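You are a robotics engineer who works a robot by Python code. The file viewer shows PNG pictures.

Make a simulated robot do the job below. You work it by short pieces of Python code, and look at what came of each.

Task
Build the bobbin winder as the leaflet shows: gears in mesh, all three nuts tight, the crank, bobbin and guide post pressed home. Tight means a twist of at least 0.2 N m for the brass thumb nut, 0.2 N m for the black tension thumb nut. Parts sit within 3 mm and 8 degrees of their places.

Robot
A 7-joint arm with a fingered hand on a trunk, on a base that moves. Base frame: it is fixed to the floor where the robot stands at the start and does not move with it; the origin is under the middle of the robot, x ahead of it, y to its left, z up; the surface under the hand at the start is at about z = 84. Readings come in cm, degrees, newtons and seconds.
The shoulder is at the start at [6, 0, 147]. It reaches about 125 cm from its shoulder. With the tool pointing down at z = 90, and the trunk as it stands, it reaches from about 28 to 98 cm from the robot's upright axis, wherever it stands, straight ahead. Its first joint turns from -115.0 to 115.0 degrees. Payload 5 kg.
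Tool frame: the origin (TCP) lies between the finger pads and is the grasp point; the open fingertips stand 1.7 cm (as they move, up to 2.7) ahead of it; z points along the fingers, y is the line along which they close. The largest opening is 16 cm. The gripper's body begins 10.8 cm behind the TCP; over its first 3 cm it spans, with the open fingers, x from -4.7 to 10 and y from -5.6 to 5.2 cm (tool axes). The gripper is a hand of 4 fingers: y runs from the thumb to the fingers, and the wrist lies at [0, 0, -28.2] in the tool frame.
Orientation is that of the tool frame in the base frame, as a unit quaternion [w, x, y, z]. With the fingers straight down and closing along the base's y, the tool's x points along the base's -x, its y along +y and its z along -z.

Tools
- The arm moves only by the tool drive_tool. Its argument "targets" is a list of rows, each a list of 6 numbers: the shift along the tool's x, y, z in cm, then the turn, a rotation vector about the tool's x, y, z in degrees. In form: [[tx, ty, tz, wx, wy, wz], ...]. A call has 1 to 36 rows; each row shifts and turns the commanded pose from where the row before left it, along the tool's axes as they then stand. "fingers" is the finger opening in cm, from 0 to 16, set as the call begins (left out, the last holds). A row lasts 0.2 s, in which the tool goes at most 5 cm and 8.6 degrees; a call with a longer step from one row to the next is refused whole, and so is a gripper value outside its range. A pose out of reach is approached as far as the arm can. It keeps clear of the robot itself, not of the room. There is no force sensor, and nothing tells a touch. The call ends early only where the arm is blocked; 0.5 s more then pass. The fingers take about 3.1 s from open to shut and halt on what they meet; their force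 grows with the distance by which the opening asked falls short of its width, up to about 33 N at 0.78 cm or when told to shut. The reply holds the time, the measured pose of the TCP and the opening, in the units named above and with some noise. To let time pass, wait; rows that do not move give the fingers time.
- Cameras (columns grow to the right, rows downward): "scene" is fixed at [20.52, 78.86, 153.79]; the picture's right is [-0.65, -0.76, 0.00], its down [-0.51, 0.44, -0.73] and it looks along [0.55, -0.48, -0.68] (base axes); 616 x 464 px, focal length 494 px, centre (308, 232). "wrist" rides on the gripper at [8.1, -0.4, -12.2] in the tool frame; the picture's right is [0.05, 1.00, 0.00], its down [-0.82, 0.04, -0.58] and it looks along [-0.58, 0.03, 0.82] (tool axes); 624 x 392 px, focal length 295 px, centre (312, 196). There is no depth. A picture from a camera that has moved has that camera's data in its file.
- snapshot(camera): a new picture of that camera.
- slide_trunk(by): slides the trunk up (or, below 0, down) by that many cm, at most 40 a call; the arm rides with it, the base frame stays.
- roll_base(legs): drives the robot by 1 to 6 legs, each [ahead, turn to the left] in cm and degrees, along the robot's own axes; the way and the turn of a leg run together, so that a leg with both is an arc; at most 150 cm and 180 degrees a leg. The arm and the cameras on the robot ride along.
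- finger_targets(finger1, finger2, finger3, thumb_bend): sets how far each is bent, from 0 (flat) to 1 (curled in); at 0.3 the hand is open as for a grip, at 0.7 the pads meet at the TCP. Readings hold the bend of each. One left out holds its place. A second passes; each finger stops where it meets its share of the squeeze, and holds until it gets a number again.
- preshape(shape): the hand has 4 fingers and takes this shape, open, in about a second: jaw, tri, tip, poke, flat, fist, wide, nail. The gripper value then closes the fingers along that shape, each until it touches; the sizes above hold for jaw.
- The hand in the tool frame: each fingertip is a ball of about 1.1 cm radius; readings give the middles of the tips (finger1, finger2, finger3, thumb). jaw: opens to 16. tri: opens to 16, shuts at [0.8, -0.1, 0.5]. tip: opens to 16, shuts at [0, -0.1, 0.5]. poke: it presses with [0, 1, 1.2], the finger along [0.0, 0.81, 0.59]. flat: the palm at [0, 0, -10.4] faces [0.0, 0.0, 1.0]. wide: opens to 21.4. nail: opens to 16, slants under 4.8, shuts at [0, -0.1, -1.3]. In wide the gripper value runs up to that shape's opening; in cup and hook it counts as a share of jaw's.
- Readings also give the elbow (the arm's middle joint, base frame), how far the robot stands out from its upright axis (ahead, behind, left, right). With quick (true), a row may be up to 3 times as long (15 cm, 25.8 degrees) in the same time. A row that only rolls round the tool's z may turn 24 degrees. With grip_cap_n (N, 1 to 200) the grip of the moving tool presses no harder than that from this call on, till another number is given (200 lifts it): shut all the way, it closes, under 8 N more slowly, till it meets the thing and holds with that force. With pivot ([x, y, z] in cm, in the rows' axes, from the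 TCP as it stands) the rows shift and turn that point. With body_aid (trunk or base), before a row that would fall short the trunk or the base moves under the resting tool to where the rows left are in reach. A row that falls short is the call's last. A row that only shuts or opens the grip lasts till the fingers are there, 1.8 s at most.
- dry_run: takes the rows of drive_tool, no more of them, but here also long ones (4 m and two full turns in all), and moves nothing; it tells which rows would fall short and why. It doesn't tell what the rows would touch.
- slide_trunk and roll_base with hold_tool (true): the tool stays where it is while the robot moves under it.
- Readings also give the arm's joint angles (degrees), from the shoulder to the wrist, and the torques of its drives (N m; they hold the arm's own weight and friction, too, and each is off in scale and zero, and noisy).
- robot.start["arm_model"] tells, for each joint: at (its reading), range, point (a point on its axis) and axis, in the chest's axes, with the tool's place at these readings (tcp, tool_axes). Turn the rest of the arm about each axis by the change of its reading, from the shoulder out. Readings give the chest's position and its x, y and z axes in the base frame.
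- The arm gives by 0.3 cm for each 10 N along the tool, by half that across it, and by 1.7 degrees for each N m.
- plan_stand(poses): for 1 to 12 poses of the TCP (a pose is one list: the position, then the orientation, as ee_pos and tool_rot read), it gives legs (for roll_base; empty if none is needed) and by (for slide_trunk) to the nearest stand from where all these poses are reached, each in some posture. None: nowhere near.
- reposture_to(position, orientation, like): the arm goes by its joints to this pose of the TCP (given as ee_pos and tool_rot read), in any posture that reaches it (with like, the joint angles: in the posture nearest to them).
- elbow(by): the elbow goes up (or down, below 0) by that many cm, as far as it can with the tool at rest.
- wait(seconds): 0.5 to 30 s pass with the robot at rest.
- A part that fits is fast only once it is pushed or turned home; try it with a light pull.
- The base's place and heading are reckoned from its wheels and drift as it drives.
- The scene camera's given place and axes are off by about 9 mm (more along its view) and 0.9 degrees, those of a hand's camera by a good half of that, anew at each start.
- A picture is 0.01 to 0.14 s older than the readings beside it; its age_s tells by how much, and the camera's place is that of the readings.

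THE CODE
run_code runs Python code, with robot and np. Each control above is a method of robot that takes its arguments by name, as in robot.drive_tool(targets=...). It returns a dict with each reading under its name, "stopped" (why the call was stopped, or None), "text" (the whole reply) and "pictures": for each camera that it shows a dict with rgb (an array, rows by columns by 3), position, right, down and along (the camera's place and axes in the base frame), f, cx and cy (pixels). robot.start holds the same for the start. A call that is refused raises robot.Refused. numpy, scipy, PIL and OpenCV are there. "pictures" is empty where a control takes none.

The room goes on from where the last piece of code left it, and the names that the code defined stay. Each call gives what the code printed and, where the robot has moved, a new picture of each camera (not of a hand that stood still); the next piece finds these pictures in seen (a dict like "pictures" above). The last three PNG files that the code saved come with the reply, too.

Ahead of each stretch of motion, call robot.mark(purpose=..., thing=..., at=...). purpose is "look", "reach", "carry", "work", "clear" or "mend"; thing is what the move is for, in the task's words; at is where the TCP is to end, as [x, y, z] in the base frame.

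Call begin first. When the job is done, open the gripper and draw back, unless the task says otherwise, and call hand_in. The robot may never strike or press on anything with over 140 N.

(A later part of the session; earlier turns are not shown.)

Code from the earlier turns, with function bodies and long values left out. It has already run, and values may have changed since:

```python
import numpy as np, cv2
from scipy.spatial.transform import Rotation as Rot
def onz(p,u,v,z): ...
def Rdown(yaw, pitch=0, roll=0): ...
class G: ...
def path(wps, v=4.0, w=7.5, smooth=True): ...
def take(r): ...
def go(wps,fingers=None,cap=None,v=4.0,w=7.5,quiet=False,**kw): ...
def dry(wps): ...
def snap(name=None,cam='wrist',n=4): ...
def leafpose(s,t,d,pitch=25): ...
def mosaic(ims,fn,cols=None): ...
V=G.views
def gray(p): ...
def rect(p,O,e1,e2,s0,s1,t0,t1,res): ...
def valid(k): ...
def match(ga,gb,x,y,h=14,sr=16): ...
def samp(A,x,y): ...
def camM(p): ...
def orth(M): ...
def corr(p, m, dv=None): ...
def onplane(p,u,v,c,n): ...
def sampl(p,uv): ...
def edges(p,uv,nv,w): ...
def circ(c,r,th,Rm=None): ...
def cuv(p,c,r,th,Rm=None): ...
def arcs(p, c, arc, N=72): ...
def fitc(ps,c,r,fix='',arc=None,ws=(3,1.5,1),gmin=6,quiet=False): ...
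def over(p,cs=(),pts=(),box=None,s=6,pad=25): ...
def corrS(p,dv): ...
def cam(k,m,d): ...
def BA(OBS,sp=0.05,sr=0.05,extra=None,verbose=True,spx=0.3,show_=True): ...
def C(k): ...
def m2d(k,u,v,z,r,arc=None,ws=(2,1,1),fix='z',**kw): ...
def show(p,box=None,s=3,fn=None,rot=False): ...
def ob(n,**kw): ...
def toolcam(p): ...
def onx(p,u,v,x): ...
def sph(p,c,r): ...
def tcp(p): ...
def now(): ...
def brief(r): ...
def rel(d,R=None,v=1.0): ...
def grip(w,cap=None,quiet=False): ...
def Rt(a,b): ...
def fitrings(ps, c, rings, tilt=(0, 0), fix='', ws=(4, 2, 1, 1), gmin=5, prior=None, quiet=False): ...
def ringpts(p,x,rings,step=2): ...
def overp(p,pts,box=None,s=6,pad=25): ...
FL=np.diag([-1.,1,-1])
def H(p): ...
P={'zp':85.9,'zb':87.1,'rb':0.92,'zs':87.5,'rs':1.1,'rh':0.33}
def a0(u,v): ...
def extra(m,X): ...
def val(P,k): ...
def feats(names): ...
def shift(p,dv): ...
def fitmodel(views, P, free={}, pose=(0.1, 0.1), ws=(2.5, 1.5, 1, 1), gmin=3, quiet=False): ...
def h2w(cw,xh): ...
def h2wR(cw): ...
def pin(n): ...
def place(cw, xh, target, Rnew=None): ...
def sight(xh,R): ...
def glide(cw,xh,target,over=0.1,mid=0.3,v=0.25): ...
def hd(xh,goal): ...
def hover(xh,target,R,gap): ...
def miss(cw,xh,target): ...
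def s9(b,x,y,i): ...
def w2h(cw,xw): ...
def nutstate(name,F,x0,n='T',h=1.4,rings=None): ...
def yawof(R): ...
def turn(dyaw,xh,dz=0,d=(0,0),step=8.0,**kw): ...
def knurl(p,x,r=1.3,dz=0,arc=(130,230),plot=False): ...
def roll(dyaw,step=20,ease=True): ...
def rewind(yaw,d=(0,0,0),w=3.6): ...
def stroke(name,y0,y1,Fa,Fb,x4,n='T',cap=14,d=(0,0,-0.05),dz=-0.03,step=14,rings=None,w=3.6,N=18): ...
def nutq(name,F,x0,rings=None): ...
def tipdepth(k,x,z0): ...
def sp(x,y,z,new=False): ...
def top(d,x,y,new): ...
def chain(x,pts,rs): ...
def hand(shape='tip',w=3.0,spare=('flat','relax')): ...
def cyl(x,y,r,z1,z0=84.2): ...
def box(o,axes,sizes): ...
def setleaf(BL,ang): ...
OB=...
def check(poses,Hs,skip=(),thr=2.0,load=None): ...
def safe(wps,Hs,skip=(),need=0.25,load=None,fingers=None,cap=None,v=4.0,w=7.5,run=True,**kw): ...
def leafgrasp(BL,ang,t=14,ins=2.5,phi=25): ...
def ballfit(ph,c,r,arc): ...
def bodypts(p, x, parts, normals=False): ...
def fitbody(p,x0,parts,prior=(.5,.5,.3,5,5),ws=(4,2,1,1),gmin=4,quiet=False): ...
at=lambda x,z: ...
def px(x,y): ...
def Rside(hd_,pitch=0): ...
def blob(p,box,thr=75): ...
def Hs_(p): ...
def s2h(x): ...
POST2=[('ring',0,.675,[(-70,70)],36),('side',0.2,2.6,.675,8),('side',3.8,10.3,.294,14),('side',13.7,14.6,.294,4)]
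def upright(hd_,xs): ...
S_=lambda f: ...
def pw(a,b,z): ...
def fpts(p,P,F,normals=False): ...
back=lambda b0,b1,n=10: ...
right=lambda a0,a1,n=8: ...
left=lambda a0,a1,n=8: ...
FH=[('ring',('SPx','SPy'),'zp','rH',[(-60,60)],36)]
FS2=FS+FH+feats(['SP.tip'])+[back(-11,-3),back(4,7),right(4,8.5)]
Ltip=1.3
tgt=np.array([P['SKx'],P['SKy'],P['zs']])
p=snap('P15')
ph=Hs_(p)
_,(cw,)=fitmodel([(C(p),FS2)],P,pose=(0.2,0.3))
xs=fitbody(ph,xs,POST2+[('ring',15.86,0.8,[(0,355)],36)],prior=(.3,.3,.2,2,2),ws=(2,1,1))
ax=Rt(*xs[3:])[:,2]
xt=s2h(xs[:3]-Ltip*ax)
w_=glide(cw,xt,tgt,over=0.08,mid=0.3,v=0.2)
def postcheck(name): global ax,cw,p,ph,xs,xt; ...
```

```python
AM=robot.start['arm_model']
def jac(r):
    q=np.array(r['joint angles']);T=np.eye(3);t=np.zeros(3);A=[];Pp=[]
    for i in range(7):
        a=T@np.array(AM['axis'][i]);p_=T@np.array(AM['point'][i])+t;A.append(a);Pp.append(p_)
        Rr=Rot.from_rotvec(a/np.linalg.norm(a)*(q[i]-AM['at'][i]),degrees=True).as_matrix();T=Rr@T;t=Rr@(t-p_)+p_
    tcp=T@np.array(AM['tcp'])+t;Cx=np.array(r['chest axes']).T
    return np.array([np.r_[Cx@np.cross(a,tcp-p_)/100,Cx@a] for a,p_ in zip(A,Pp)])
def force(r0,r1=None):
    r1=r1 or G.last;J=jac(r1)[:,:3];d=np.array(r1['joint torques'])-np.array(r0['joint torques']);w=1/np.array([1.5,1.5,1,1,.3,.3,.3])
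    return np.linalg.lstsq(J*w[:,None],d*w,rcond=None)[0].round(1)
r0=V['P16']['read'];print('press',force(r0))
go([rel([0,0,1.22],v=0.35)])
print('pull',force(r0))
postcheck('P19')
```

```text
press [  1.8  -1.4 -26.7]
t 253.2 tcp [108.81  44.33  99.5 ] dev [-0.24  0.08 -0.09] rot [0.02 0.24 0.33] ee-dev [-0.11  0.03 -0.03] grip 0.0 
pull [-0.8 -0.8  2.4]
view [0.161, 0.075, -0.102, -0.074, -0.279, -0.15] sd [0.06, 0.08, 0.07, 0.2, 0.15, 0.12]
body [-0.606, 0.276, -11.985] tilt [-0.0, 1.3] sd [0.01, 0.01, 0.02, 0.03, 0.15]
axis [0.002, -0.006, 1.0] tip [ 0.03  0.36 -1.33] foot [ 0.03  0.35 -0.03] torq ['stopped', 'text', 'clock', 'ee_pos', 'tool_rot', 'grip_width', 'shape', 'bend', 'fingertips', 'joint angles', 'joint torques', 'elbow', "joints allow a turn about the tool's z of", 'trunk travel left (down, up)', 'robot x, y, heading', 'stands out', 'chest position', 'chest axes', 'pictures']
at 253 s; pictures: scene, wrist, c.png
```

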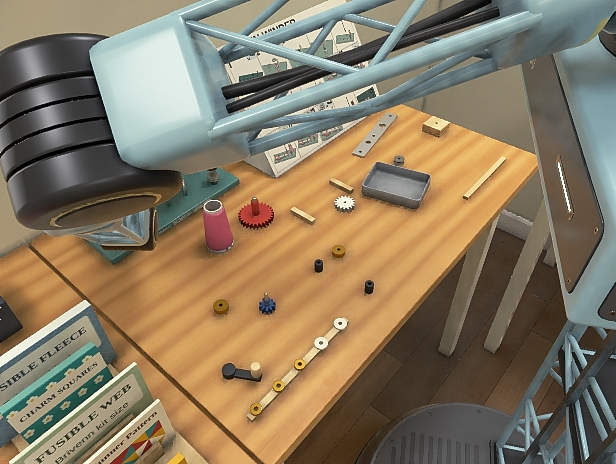

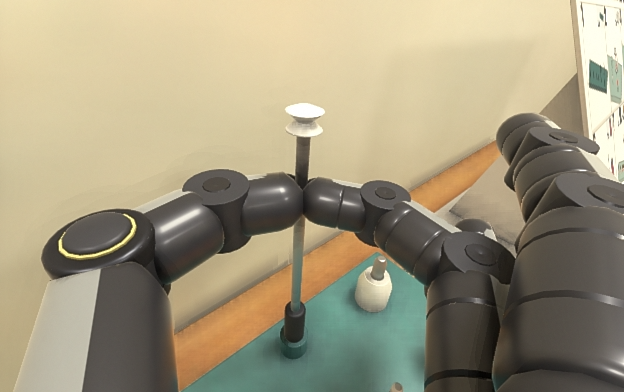

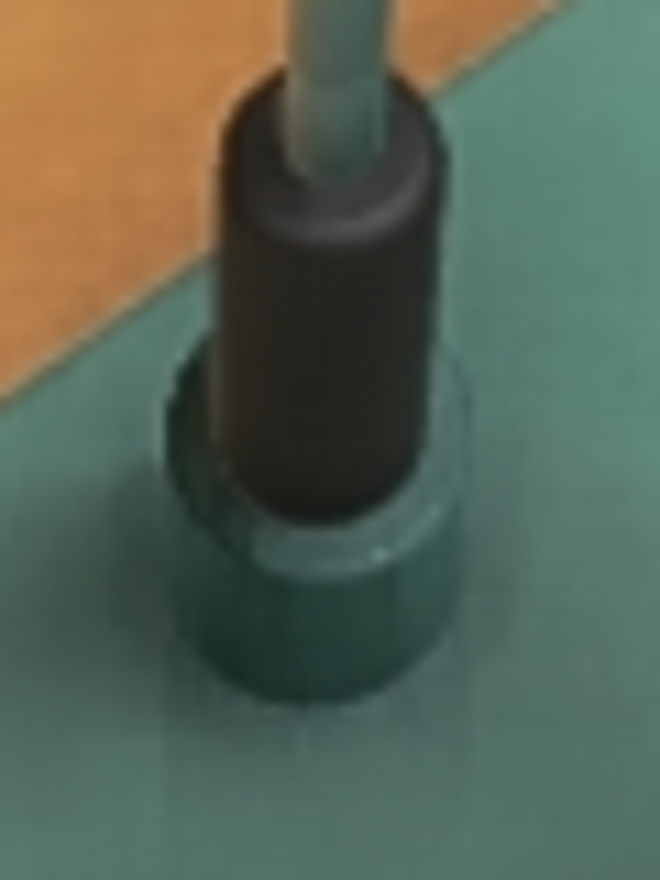

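```python
print(list(OB))
OB['post2']=cyl(108.81,44.51,0.35,103.6);OB['eyelet']=cyl(108.81,44.51,0.85,103.6,102.5);OB['sleeve']=cyl(108.81,44.51,1.0,90.6)
OB.pop('post',None)
zf=G.R[:,2].copy();zf[2]=0
W=[(G.p-5*zf+[0,0,0.3],G.R,2.0),(np.array([98,48,106.]),Rdown(-22,70)),(np.array([90,46.5,105.]),Rdown(15,30)),(np.array([86.2,44.5,98.5]),Rdown(45))]
safe(W,hand('nail',3.0),skip=('post2',),run=False)
safe(W[:1],hand('nail',3.0),run=False,need=-5)
dry(W)
show(snap('S1','scene'),(170,170,300,270),8,'a.png')
```

```text
['table', 'wall', 'plate', 'tension', 'SP', 'SK', 'cone', 'red', 'post', 'tray', 'books', 'white', 'blue', 'nutA', 'nutB', 'spA', 'spB', 'bob', 'crank', 'SR', 'PB', 'PW', 'PR', 'SL', 'leaflet']
clear: PW/spare 2.0@14 of 42
clear: post2/pinch 1.3@0 of 5
every row is in reach
fingertips at the last pose, as now bent (base frame): [[77.2, 49.2, 98.3], [85.6, 45.1, 99.8], [81.5, 53.4, 98.1], [87.0, 43.6, 100.0]]
at 253 s; pictures: scene, wrist, a.png
```

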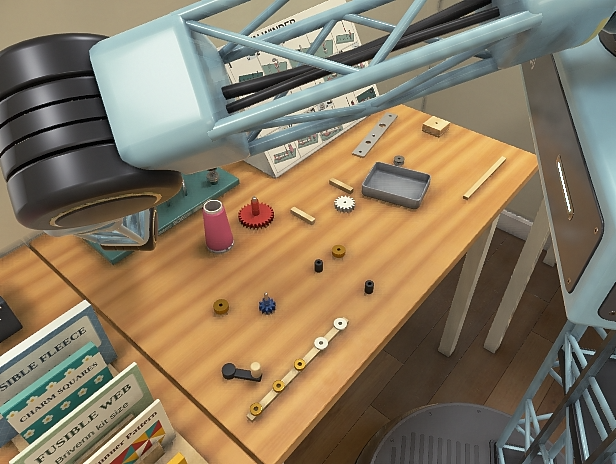

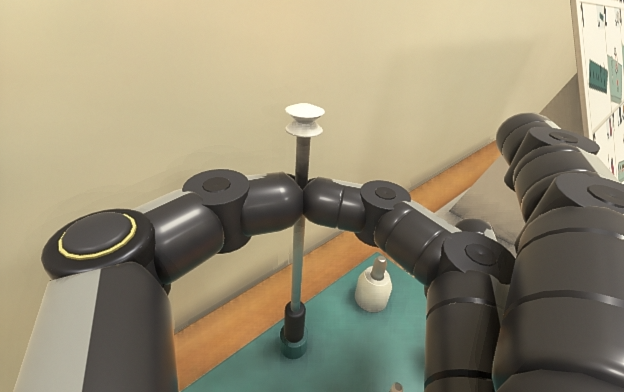

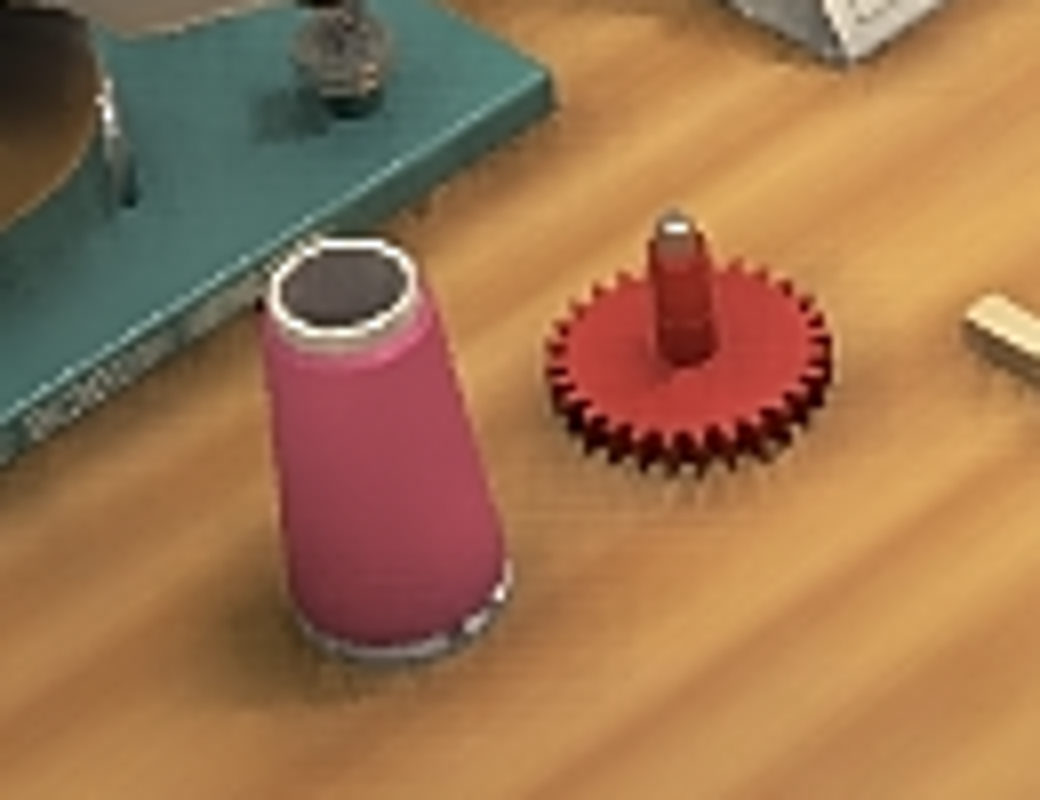

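```python
OB['cone']=cyl(86.2,44.5,2.6,94.2)
robot.mark(purpose='clear',thing='guide post',at=W[0][0].round(1).tolist())
grip(3.0)
robot.mark(purpose='reach',thing='cone',at=[86.2,44.5,100])
W=[(G.p-5*zf+[0,0,0.3],G.R,2.0),(np.array([98,48,106.]),Rdown(-22,70)),(np.array([90,46.5,105.]),Rdown(20,30)),(np.array([86.2,44.5,100]),Rdown(60))]
safe(W,hand('nail',3.0),skip=('post2',))
r=robot.preshape(shape='tip');take(r);print(r['text'])
p=snap('K1');snap('S2','scene');show(p,None,2,'a.png')
```

```text
t 255.3 tcp [108.92  44.14  99.67] dev [-0.13 -0.11  0.08] rot [-0.04  0.26 -0.12] ee-dev [-0.05 -0.07  0.05] grip 2.97 
tips [-0.05, 2.54, -1.04] [-0.02, -2.78, -1.41]
clear: PW/spare 2.0@13 of 43
t 267.3 tcp [ 85.83  44.59 100.19] dev [-0.37  0.09  0.19] rot [-0.06  0.51 -0.14] ee-dev [-0.13 -0.04  0.14] grip 2.97 
clock: 268.2
ee_pos: [86.11, 44.45, 100.16]
tool_rot: [-0.005, -0.499, 0.867, 0.001]
grip_width: 15.98
shape: tip
bend: [0.02, 0.3, 0.02, 0.32]
fingertips: [[2.99, 12.35, -1.44], [0.01, 8.99, 0.75], [-3.05, 12.38, -1.52], [-0.03, -9.12, 0.48]]
joint angles: [5.3, 56.9, -17.7, 110.7, -132.9, -20.4, 5.0]
joint torques: [-1.77, -43.18, -5.62, -5.33, -0.14, -0.38, 0.09]
elbow: [68.1, 49.76, 170.56]
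trunk travel left (down, up): [-82.5, 16.5]
robot x, y, heading: [24.7, 25.3, 35.5]
stands out: [67.7, 31.0, 35.0, 35.0]
chest position: [24.53, 25.25, 146.92]
chest axes: [[0.8149, 0.5796, -0.0001], [-0.5796, 0.8149, -0.0001], [0.0, 0.0001, 1.0]]
at 268 s; pictures: scene, wrist, a.png
```

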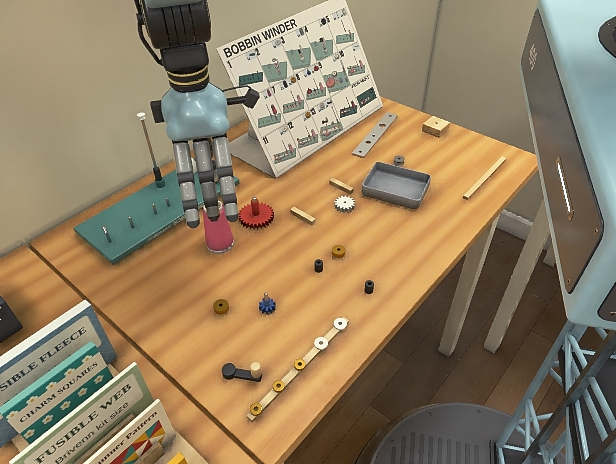

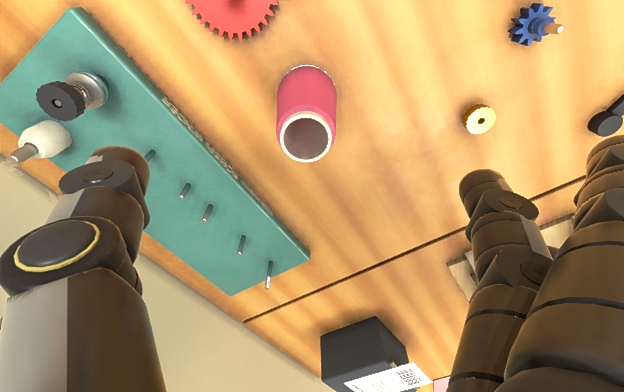

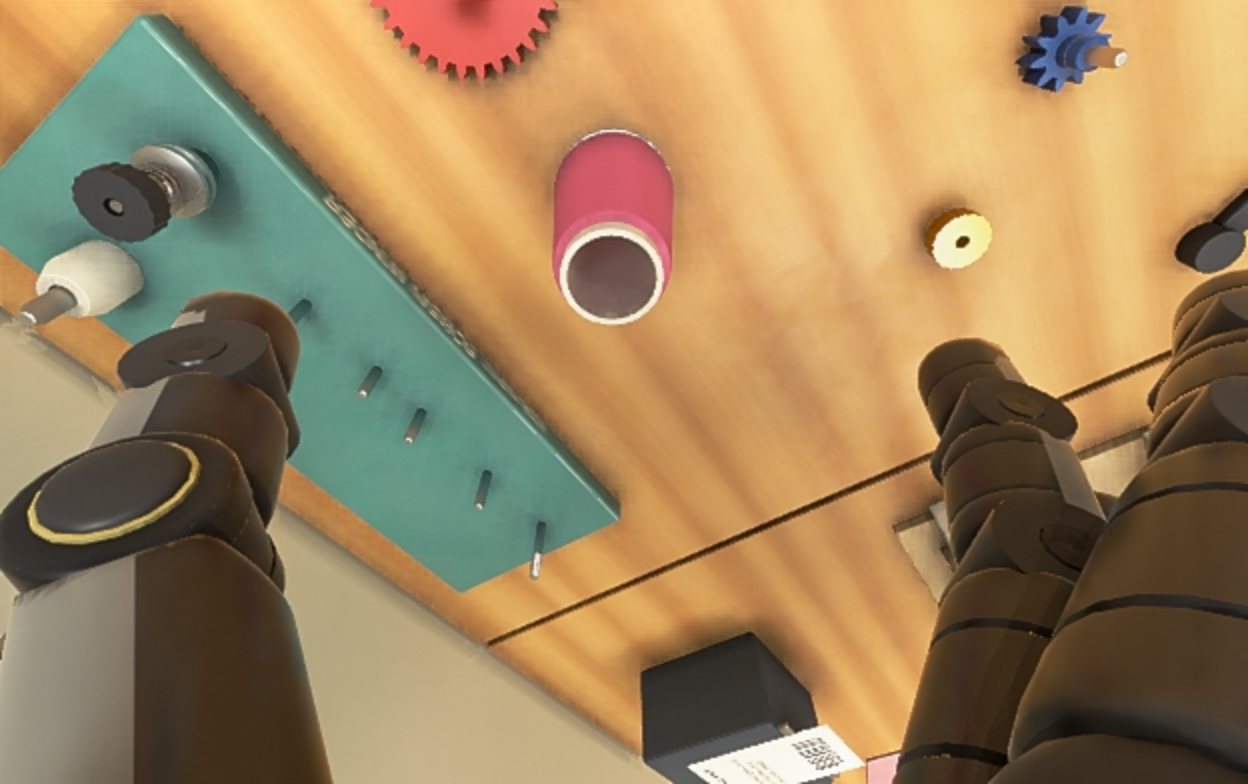

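```python
c=C(p)
print(onz(c,306.5,137,94.2))
a=fitc(c,onz(c,306.5,137,94.2),1.72,fix='z',arc=[(60,300)]);b=fitc(c,[a[0],a[1],94.2],1.5,fix='z')
sc=C(V['S1']);a2=fitc([c,sc],a[:3],a[3],arc=[(80,280)])
bb=fitc(c,[a[0],a[1],84.2],2.8,fix='z',arc=[(-60,60)])
over(c,[a,b,bb,np.r_[a[:2],93.3,2.05]],s=7).save('a.png');over(sc,[a2,np.r_[a2[:2],84.2,2.8],np.r_[a2[:2],93.3,2.05]],s=9).save('b.png')
```

```text
[85.95 44.59 94.2 ]
c [85.987, 44.557, 94.2] r 1.642 med 0.46 n 49
c [86.073, 44.733, 94.2] r 1.469 med 0.09 n 72
c [86.012, 44.622, 94.488] r 1.442 med 0.15 n 82
c [86.049, 44.644, 84.2] r 2.503 med 0.40 n 25
at 268 s; pictures: a.png, b.png
```

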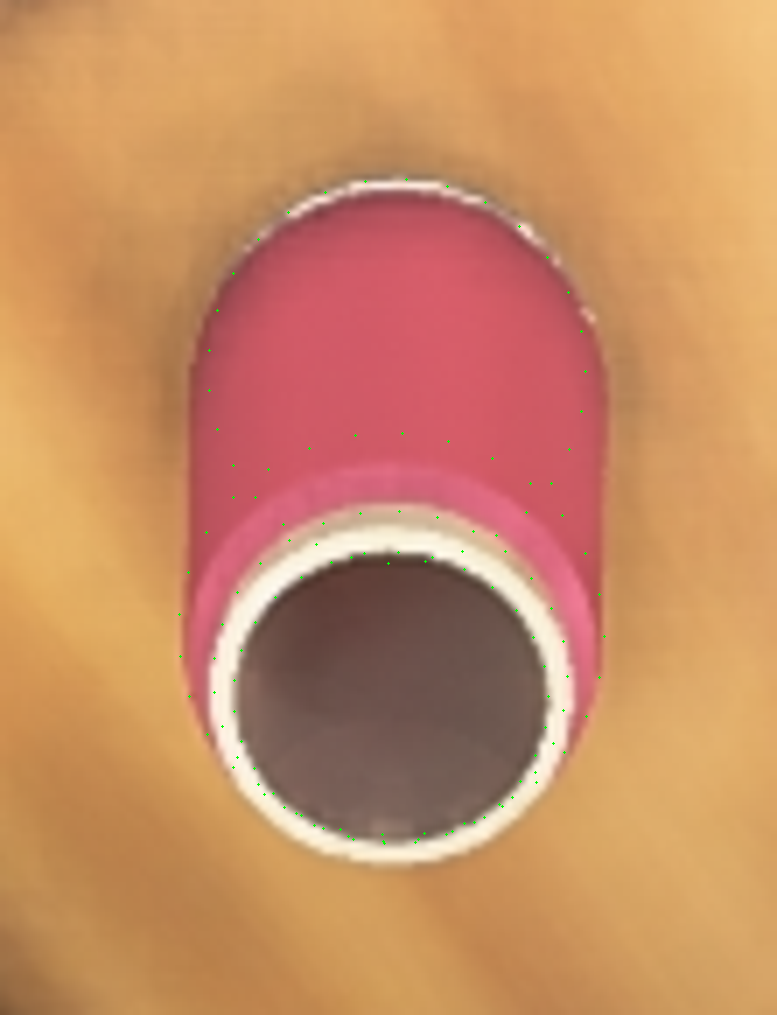

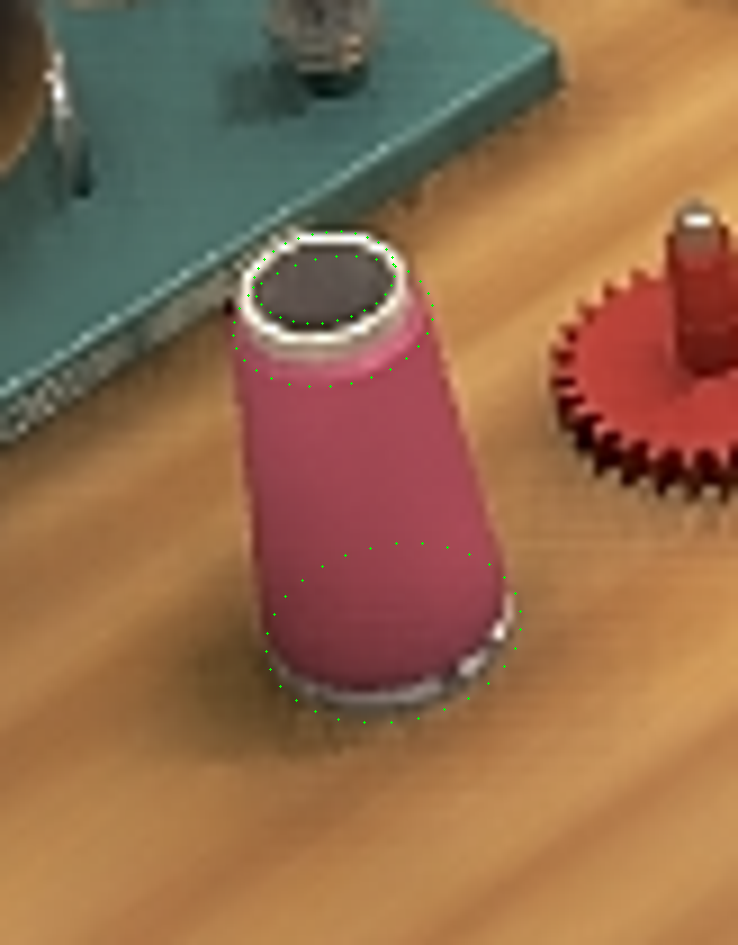

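```python
cone=np.array([86.05,44.68,94.3]);OB['cone']=cyl(86.05,44.68,2.3,94.3)
print(h2w(C(p),[0,0,0])-G.p)
dv=h2w(C(p),[0,0,0])-G.p
g=np.r_[cone[:2],92.9]-G.R@FL@[0.02,-0.13,0]-dv
robot.mark(purpose='reach',thing='cone',at=g.round(1).tolist())
safe([(g,G.R,1.0)],hand('tip',7),fingers=6.5)
p=snap('K2');ph=H(p)
a=fitc(ph,w2h(C(p),cone),1.45,fix='r',ws=(6,3,1.5,1));over(ph,[a],s=4,pad=70).save('a.png');print(G.last['fingertips'])
```

```text
[-0.33  0.08  0.22]
clear: cone/pinch 0.9@6 of 10
t 270.7 tcp [86.01 44.78 92.83] dev [-0.25  0.13  0.15] rot [-0.16  0.44 -0.26] ee-dev [-0.18  0.19  0.09] grip 6.51 
c [-0.194, -0.213, 1.539] r 1.450 med 0.09 n 72
[[3.03, 12.46, -1.47], [0.03, 4.09, 0.59], [-3.04, 12.52, -1.51], [0.03, -4.53, 0.36]]
at 271 s; pictures: scene, wrist, a.png
```

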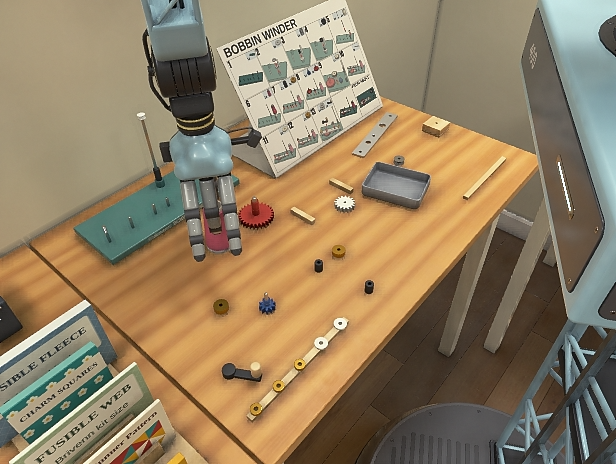

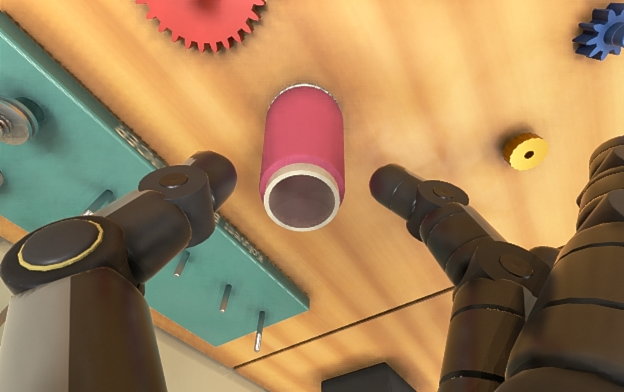

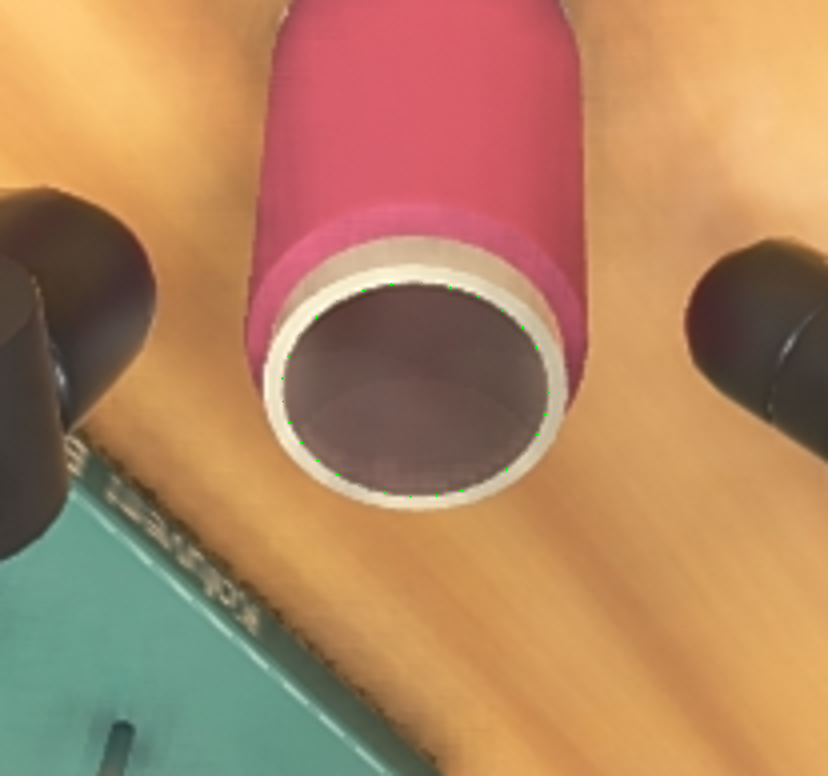

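```python
go([rel(hd([-0.16,-0.2,0],[0.02,-0.15,0]),v=0.07)],quiet=True)
grip(0,10)
p=snap('K3');ph=H(p);xc=fitc(ph,[0.02,-0.15,1.5],1.45,fix='r',ws=(4,2,1,1))
CONE=[(0,0,1.2+z,2.0+0.08*z) for z in(0,2,4,5)]+[(2*np.cos(t),2*np.sin(t),8.0,0.7) for t in np.arange(8)*np.pi/4]
OB.pop('cone');sp=pin('SP')
h=np.r_[sp[:2],100.5]-G.R@FL@[0.02,-0.15,0]-[-0.2,0,0]
W=[rel([0,0,5],v=1.5),(np.array([92,42.5,102.]),G.R,3),(h+[-3,0,1.2],G.R,3),(h,G.R,1.5)]
robot.mark(purpose='carry',thing='cone',at=h.round(1).tolist())
safe(W,hand('tip',4.2),load=CONE,need=0.2,run=False)
safe([(h,G.R),(h+[0,0,-6],G.R)],hand('tip',6),need=-9,run=False)
```

```text
t 273.7 tcp [85.98 44.64 92.76] dev [-0.24  0.17  0.07] rot [-0.05  0.41 -0.27] ee-dev [-0.11  0.15  0.06] grip 3.55 
tips [0.01, 2.75, 0.56] [0.0, -2.94, 0.39]
c [-0.087, -0.036, 1.575] r 1.450 med 0.15 n 72
clear: table/load -0.0@0, SP/load 1.1@14, wall/pinch 1.5@14, wall/body 1.5@14, tension/load 1.9@11 of 15
Traceback (most recent call last):
  File "code104", line 9, in <module>
    safe(W,hand('tip',4.2),load=CONE,need=0.2,run=False)
    ~~~~^^^^^^^^^^^^^^^^^^^^^^^^^^^^^^^^^^^^^^^^^^^^^^^^
  File "code66", line 59, in safe
    if m_<need: raise RuntimeError('too close: %.2f'%m_)
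                ^^^^^^^^^^^^^^^^^^^^^^^^^^^^^^^^^^^^^^^^
RuntimeError: too close: -0.01
at 274 s; pictures: scene, wrist
```

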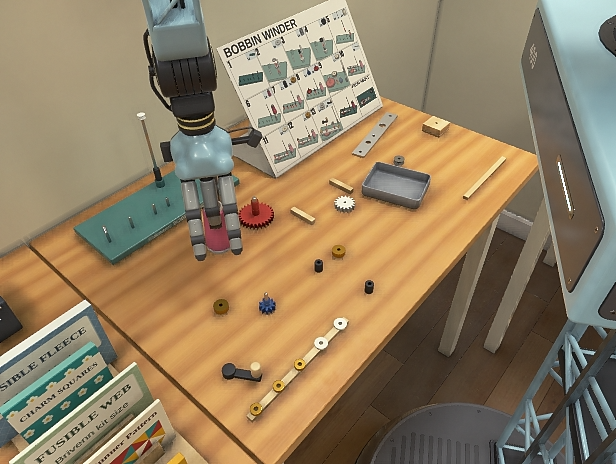

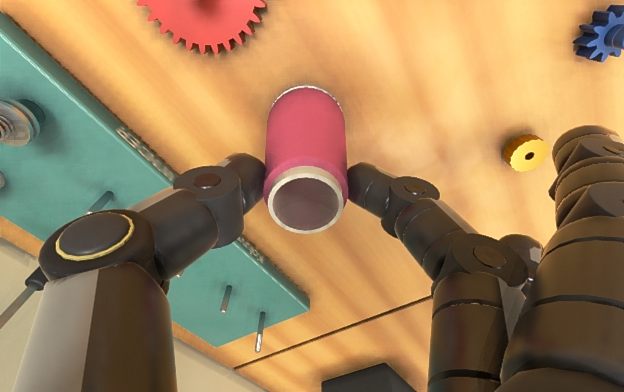

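```python
def checkat(poses,Hs,skip=(),load=None,thr=2.0):
    s=(G.p,G.R);G.p,G.R=np.array(poses[0][0],float),poses[0][1]
    try: return check(path(poses[1:]),Hs,skip,thr=thr,load=load)
    finally: G.p,G.R=s
m_=checkat([(h,G.R),(h+[0,0,-6.2],G.R,1)],hand('tip',6))
assert m_>0.5
safe(W,hand('tip',4.2),load=CONE,skip=[('table','load')])
p=snap('K4');show(p,None,2,'a.png')
```

```text
clear: wall/pinch 1.5@0, eyelet/spare 1.5@8, wall/body 1.5@0, post2/spare 2.0@8 of 9
clear: SP/load 1.1@14, wall/pinch 1.5@14, wall/body 1.5@14, tension/load 1.9@11 of 15
t 277.1 tcp [108.5   36.8  100.59] dev [-0.25 -0.01  0.09] rot [-0.22  0.11 -0.01] ee-dev [-0.18 -0.01  0.08] grip 3.55
at 277 s; pictures: scene, wrist, a.png
```

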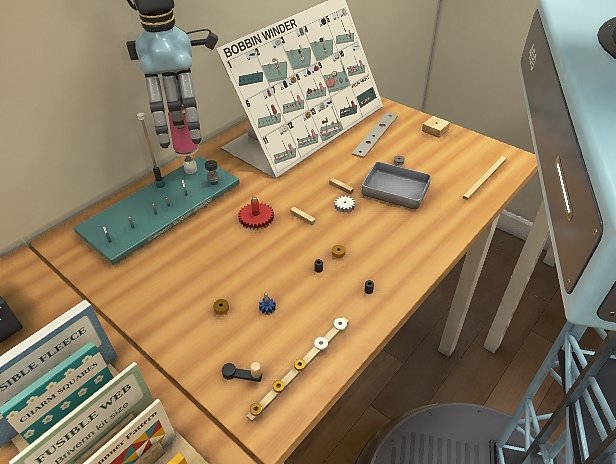

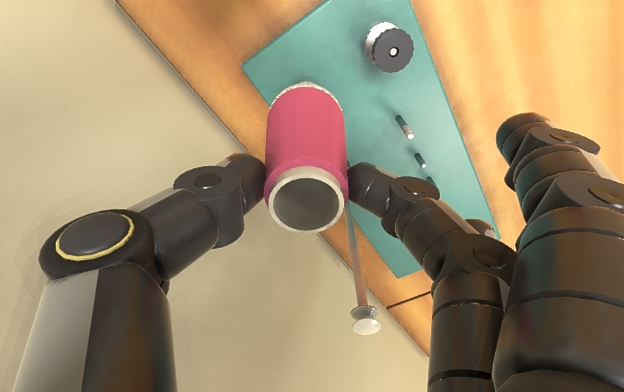

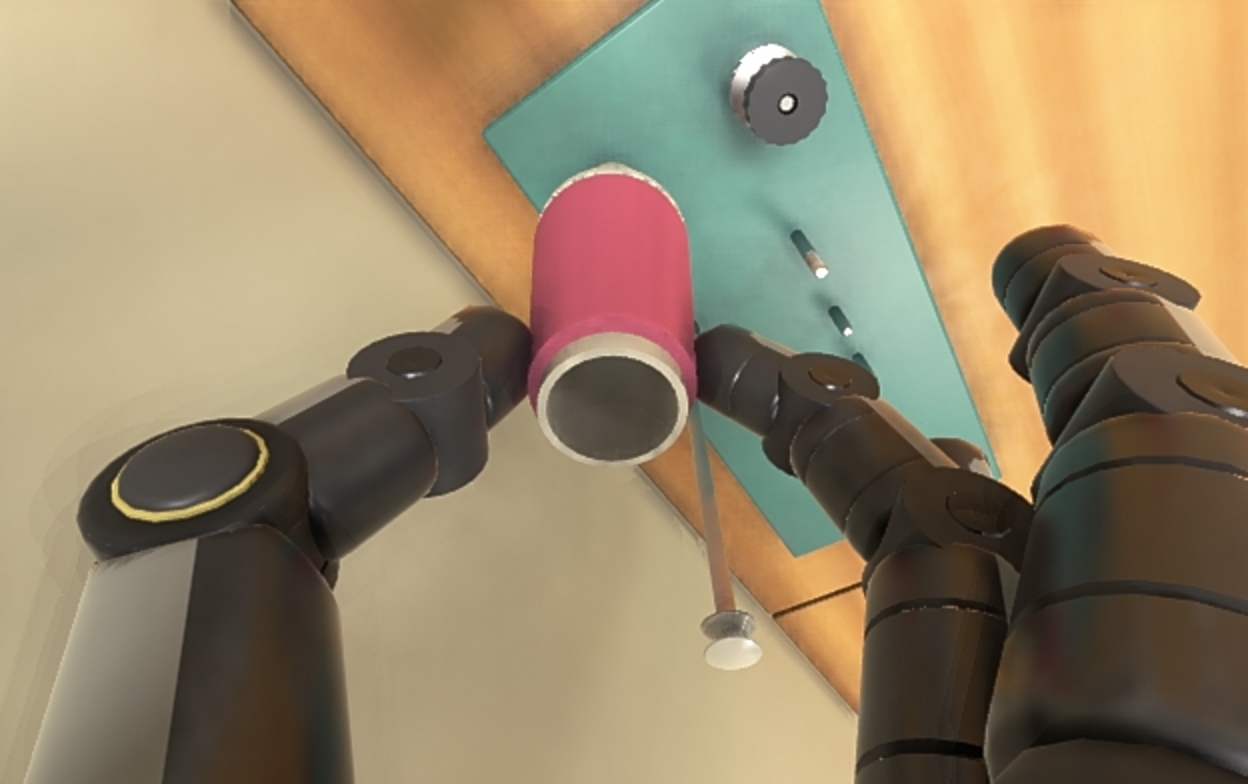

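```python
print(FH); print(P)
ph=H(p)
CR=[(0,1.45,None),(-10.1,2.5,[(-55,-20),(20,55)])]
x3=fitrings(H('K3'),xc[:3],CR,prior=(.3,.3,.1,3,3));x4=fitrings(ph,x3[:3],CR,tilt=x3[3:],prior=(.3,.3,.1,3,3))
FC=feats(['SR.base','SR.side','SR.tip','PB.base','PB.side','PB.tip'])+[('ring',('Tx','Ty'),91.05,1.3,None,36)][:0]
```

```text
[('ring', ('SPx', 'SPy'), 'zp', 'rH', [(-60, 60)], 36)]
{'zp': np.float64(85.91164322543327), 'zb': np.float64(87.0879621622929), 'rb': np.float64(0.8974288349231678), 'zs': np.float64(87.48819123214994), 'rs': np.float64(0.9828009149482446), 'rh': np.float64(0.3002851124477405), 'Tx': np.float64(101.40967054935389), 'Ty': np.float64(35.319790103961914), 'Tz': np.float64(90.90913272508634), 'Tr': 0.295, 'Tt': 0.21, 'SRx': np.float64(101.94274259783913), 'SRy': np.float64(42.223874702010065), 'SRz': np.float64(90.08983264227308), 'SRr': 0.295, 'SRt': 0.21, 'PBx': np.float64(101.41608338664146), 'PBy': np.float64(46.852425724936055), 'PBz': np.float64(88.04505005784821), 'PBr': 0.295, 'PBt': np.float64(0.20099569010173948), 'PWx': np.float64(101.04369348901606), 'PWy': np.float64(50.14090506560171), 'PWz': np.float64(88.39508936699926), 'PWr': 0.295, 'PWt': np.float64(0.19387969371841368), 'PRx': np.float64(100.4249580376796), 'PRy': np.float64(55.67118341077381), 'PRz': np.float64(88.63949363816074), 'PRr': 0.295, 'PRt': np.float64(0.1719589273062743), 'SLx': np.float64(99.84989095742449), 'SLy': np.float64(60.9552274009833), 'SLz': np.float64(90.08019373092488), 'SLr': 0.295, 'SLt': 0.21, 'SPx': np.float64(108.69413515409911), 'SPy': np.float64(36.75292851425336), 'SPz': np.float64(90.81730258473821), 'SPr': np.float64(0.5001810105849993), 'SPt': np.float64(0.32013140704967735), 'SKx': np.float64(108.8138046518891), 'SKy': np.float64(44.510647615376115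), 'zd': np.float64(87.9995890991674), 'rd': np.float64(1.4021050268242563), 'zn': np.float64(91.05962531621464), 'rn': 1.3, 'rnh': 0.325, 'aB': np.float64(9.39223339527842), 'bR': np.float64(-11.400721646469771), 'bL': np.float64(21.372803148923005), 'rH': np.float64(1.3278879492724798), 'zH': 88.91}
c [-0.049, -0.033, 1.522] tilt [-0.7, -0.9] med 0.13 n 93
c [-0.031, -0.01, 1.511] tilt [-1.0, -0.5] med 0.09 n 93
at 277 s; pictures: none, as the robot has not moved
```

```python
FC=feats(['SR.base','SR.side','SR.tip','PB.base','PB.side','PB.tip'])+[('ring',('Tx','Ty'),'zn','rnh',None,24),back(-11,-8.5,6),back(11,20,8),right(0,9,10)]
_,(cw,)=fitmodel([(C(p),FC)],P,pose=(0.2,0.3))
overp(cw,np.r_[fpts(cw,P,FC),[h2w(cw,q) for q in ringpts(ph,x4,CR)]],s=3).save('a.png')
axc=Rt(*x4[3:])[:,2];foot=h2w(cw,x4[:3]-10.1*axc);print('top',h2w(cw,x4[:3])-sp,'foot',foot-sp,h2wR(cw)@axc,'pdev',h2w(cw,[0,0,0])-G.p)
```

```text
view [-0.094, -0.161, -0.206, 0.34, -0.002, -0.179] sd [0.05, 0.03, 0.04, 0.08, 0.11, 0.04]
top [-0.27 -0.09 11.11] foot [-0.09 -0.07  1.02] [-0.02 -0.    1.  ] pdev [-0.32 -0.11 -0.08]
at 277 s; pictures: a.png
```

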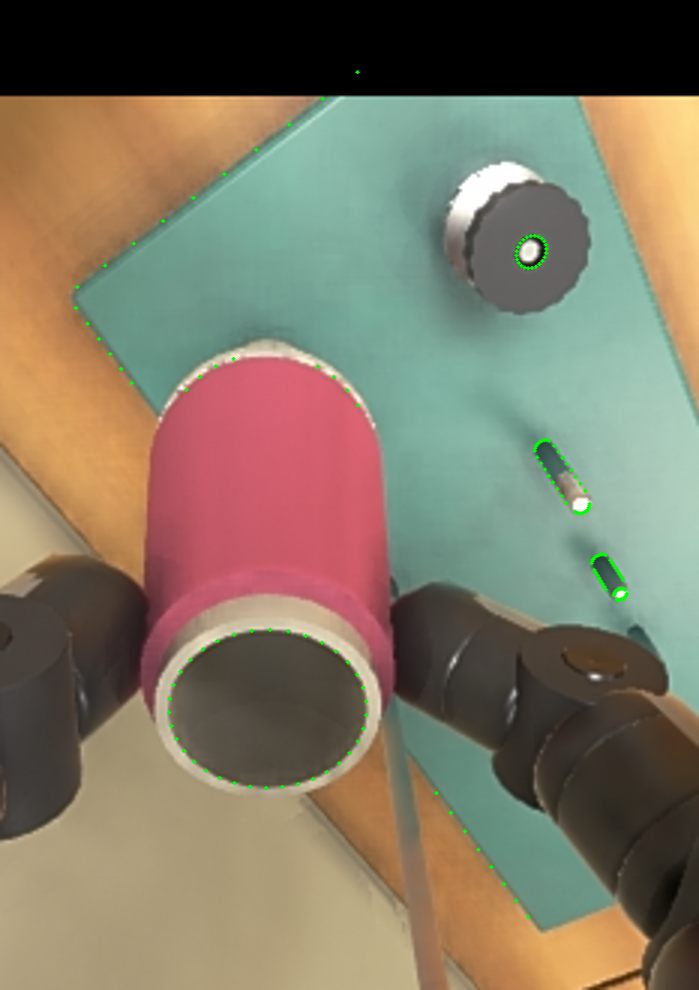

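```python
r0=G.last
g=G.p+[0.17,0.08,-5.95];robot.mark(purpose='carry',thing='cone',at=g.round(1).tolist())
go([rel([0.15,0.08,-2.4],v=1.2),(g+[0,0,0.8],G.R,0.7),(g,G.R,0.35)]);print(force(r0))
p=snap('K5');ph=H(p);x5=fitrings(ph,x4[:3],CR,tilt=x4[3:],prior=(.3,.3,.3,3,3))
FC2=feats(['SR.base','SR.side','SR.tip','PB.base','PB.side','PB.tip'])+[back(-11,-9.5,6)]
_,(cw,)=fitmodel([(C(p),FC2)],P,pose=(0.2,0.3))
axc=Rt(*x5[3:])[:,2];print('top',h2w(cw,x5[:3])-np.r_[sp[:2],P['zp']],'foot',h2w(cw,x5[:3]-10.1*axc)-np.r_[sp[:2],P['zp']])
show(snap('S3','scene'),(130,90,250,210),7,'b.png')
```

```text
t 279.8 tcp [108.72  36.94  94.73] dev [-0.21  0.05  0.18] rot [-0.06  0.04 -0.18] ee-dev [-0.12 -0.06  0.21] grip 3.65 
[ 0.7  0.5 -1. ]
c [0.118, -0.034, 1.546] tilt [-0.0, 0.4] med 0.51 n 80
view [0.048, -0.202, -0.079, 0.102, 0.255, -0.003] sd [0.06, 0.05, 0.05, 0.12, 0.15, 0.08]
top [ 0.12  0.09 10.28] foot [0.03 0.03 0.18]
at 280 s; pictures: scene, wrist, b.png
```

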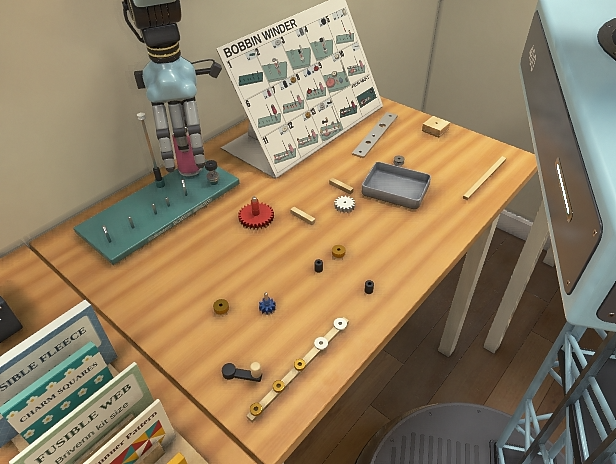

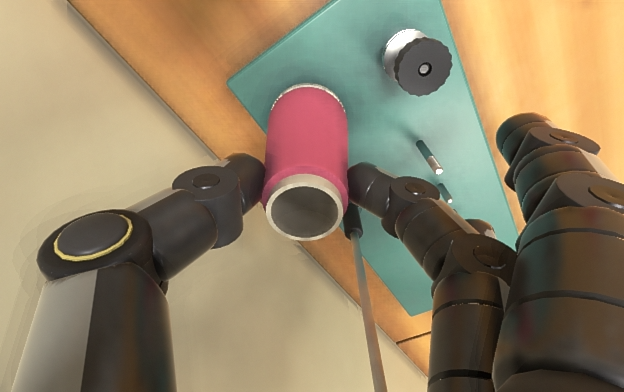

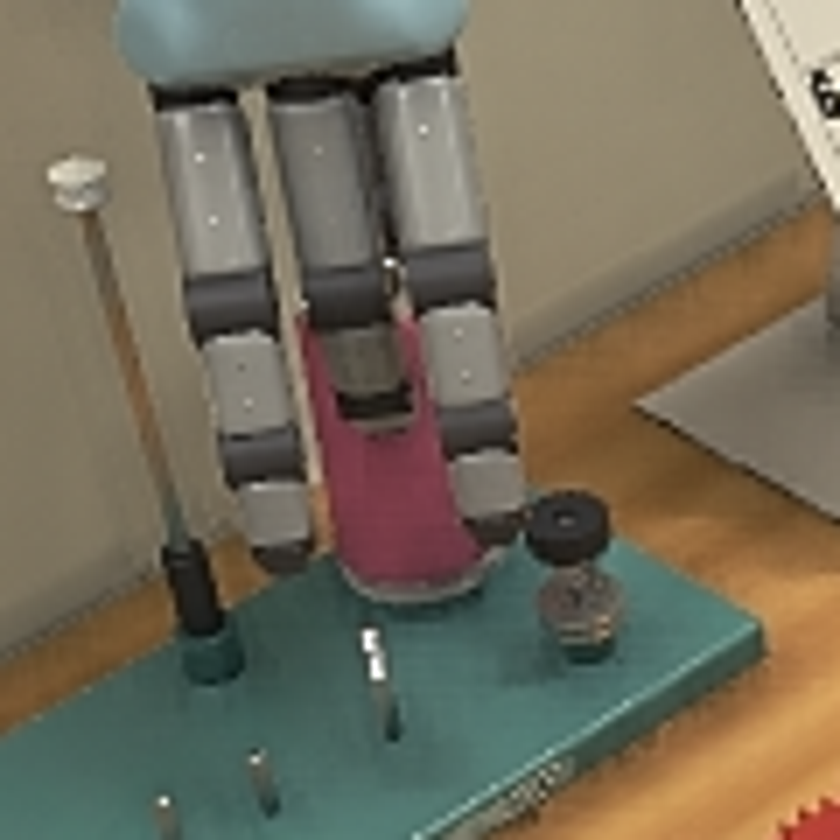

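```python
a=fitc(ph,onz(ph,305,207,1.9),1.45,fix='r',ws=(4,2,1,1))
x5=fitrings(ph,a[:3],CR,tilt=(0,0),prior=(.3,.3,.3,3,3),ws=(3,2,1,1))
axc=Rt(*x5[3:])[:,2];print('top',h2w(cw,x5[:3])-np.r_[sp[:2],P['zp']],'foot',h2w(cw,x5[:3]-10.1*axc)-np.r_[sp[:2],P['zp']],h2wR(cw)@axc)
im=overp(ph,ringpts(ph,x5,CR),s=6);bx=G.box;im2=show(V['K4'],bx,6);mosaic([im,im2],'a.png')
sc=C(V['S3']);over(sc,[np.r_[sp[:2],P['zp'],2.5],np.r_[sp[:2],P['zp']+0.6,2.5]],s=16,pad=12).save('b.png')
sc1=C(V['S1']);over(sc1,[np.r_[cone[:2],84.2,2.5]],s=16,pad=12).save('c.png')
```

```text
c [-0.42, -0.077, 2.4] r 1.450 med 0.36 n 67
c [-0.384, -0.115, 2.367] tilt [0.4, -0.2] med 0.34 n 89
top [-0.06 -0.39 11.1 ] foot [-0.15 -0.32  1.  ] [ 0.01 -0.01  1.  ]
at 280 s; pictures: a.png, b.png, c.png
```

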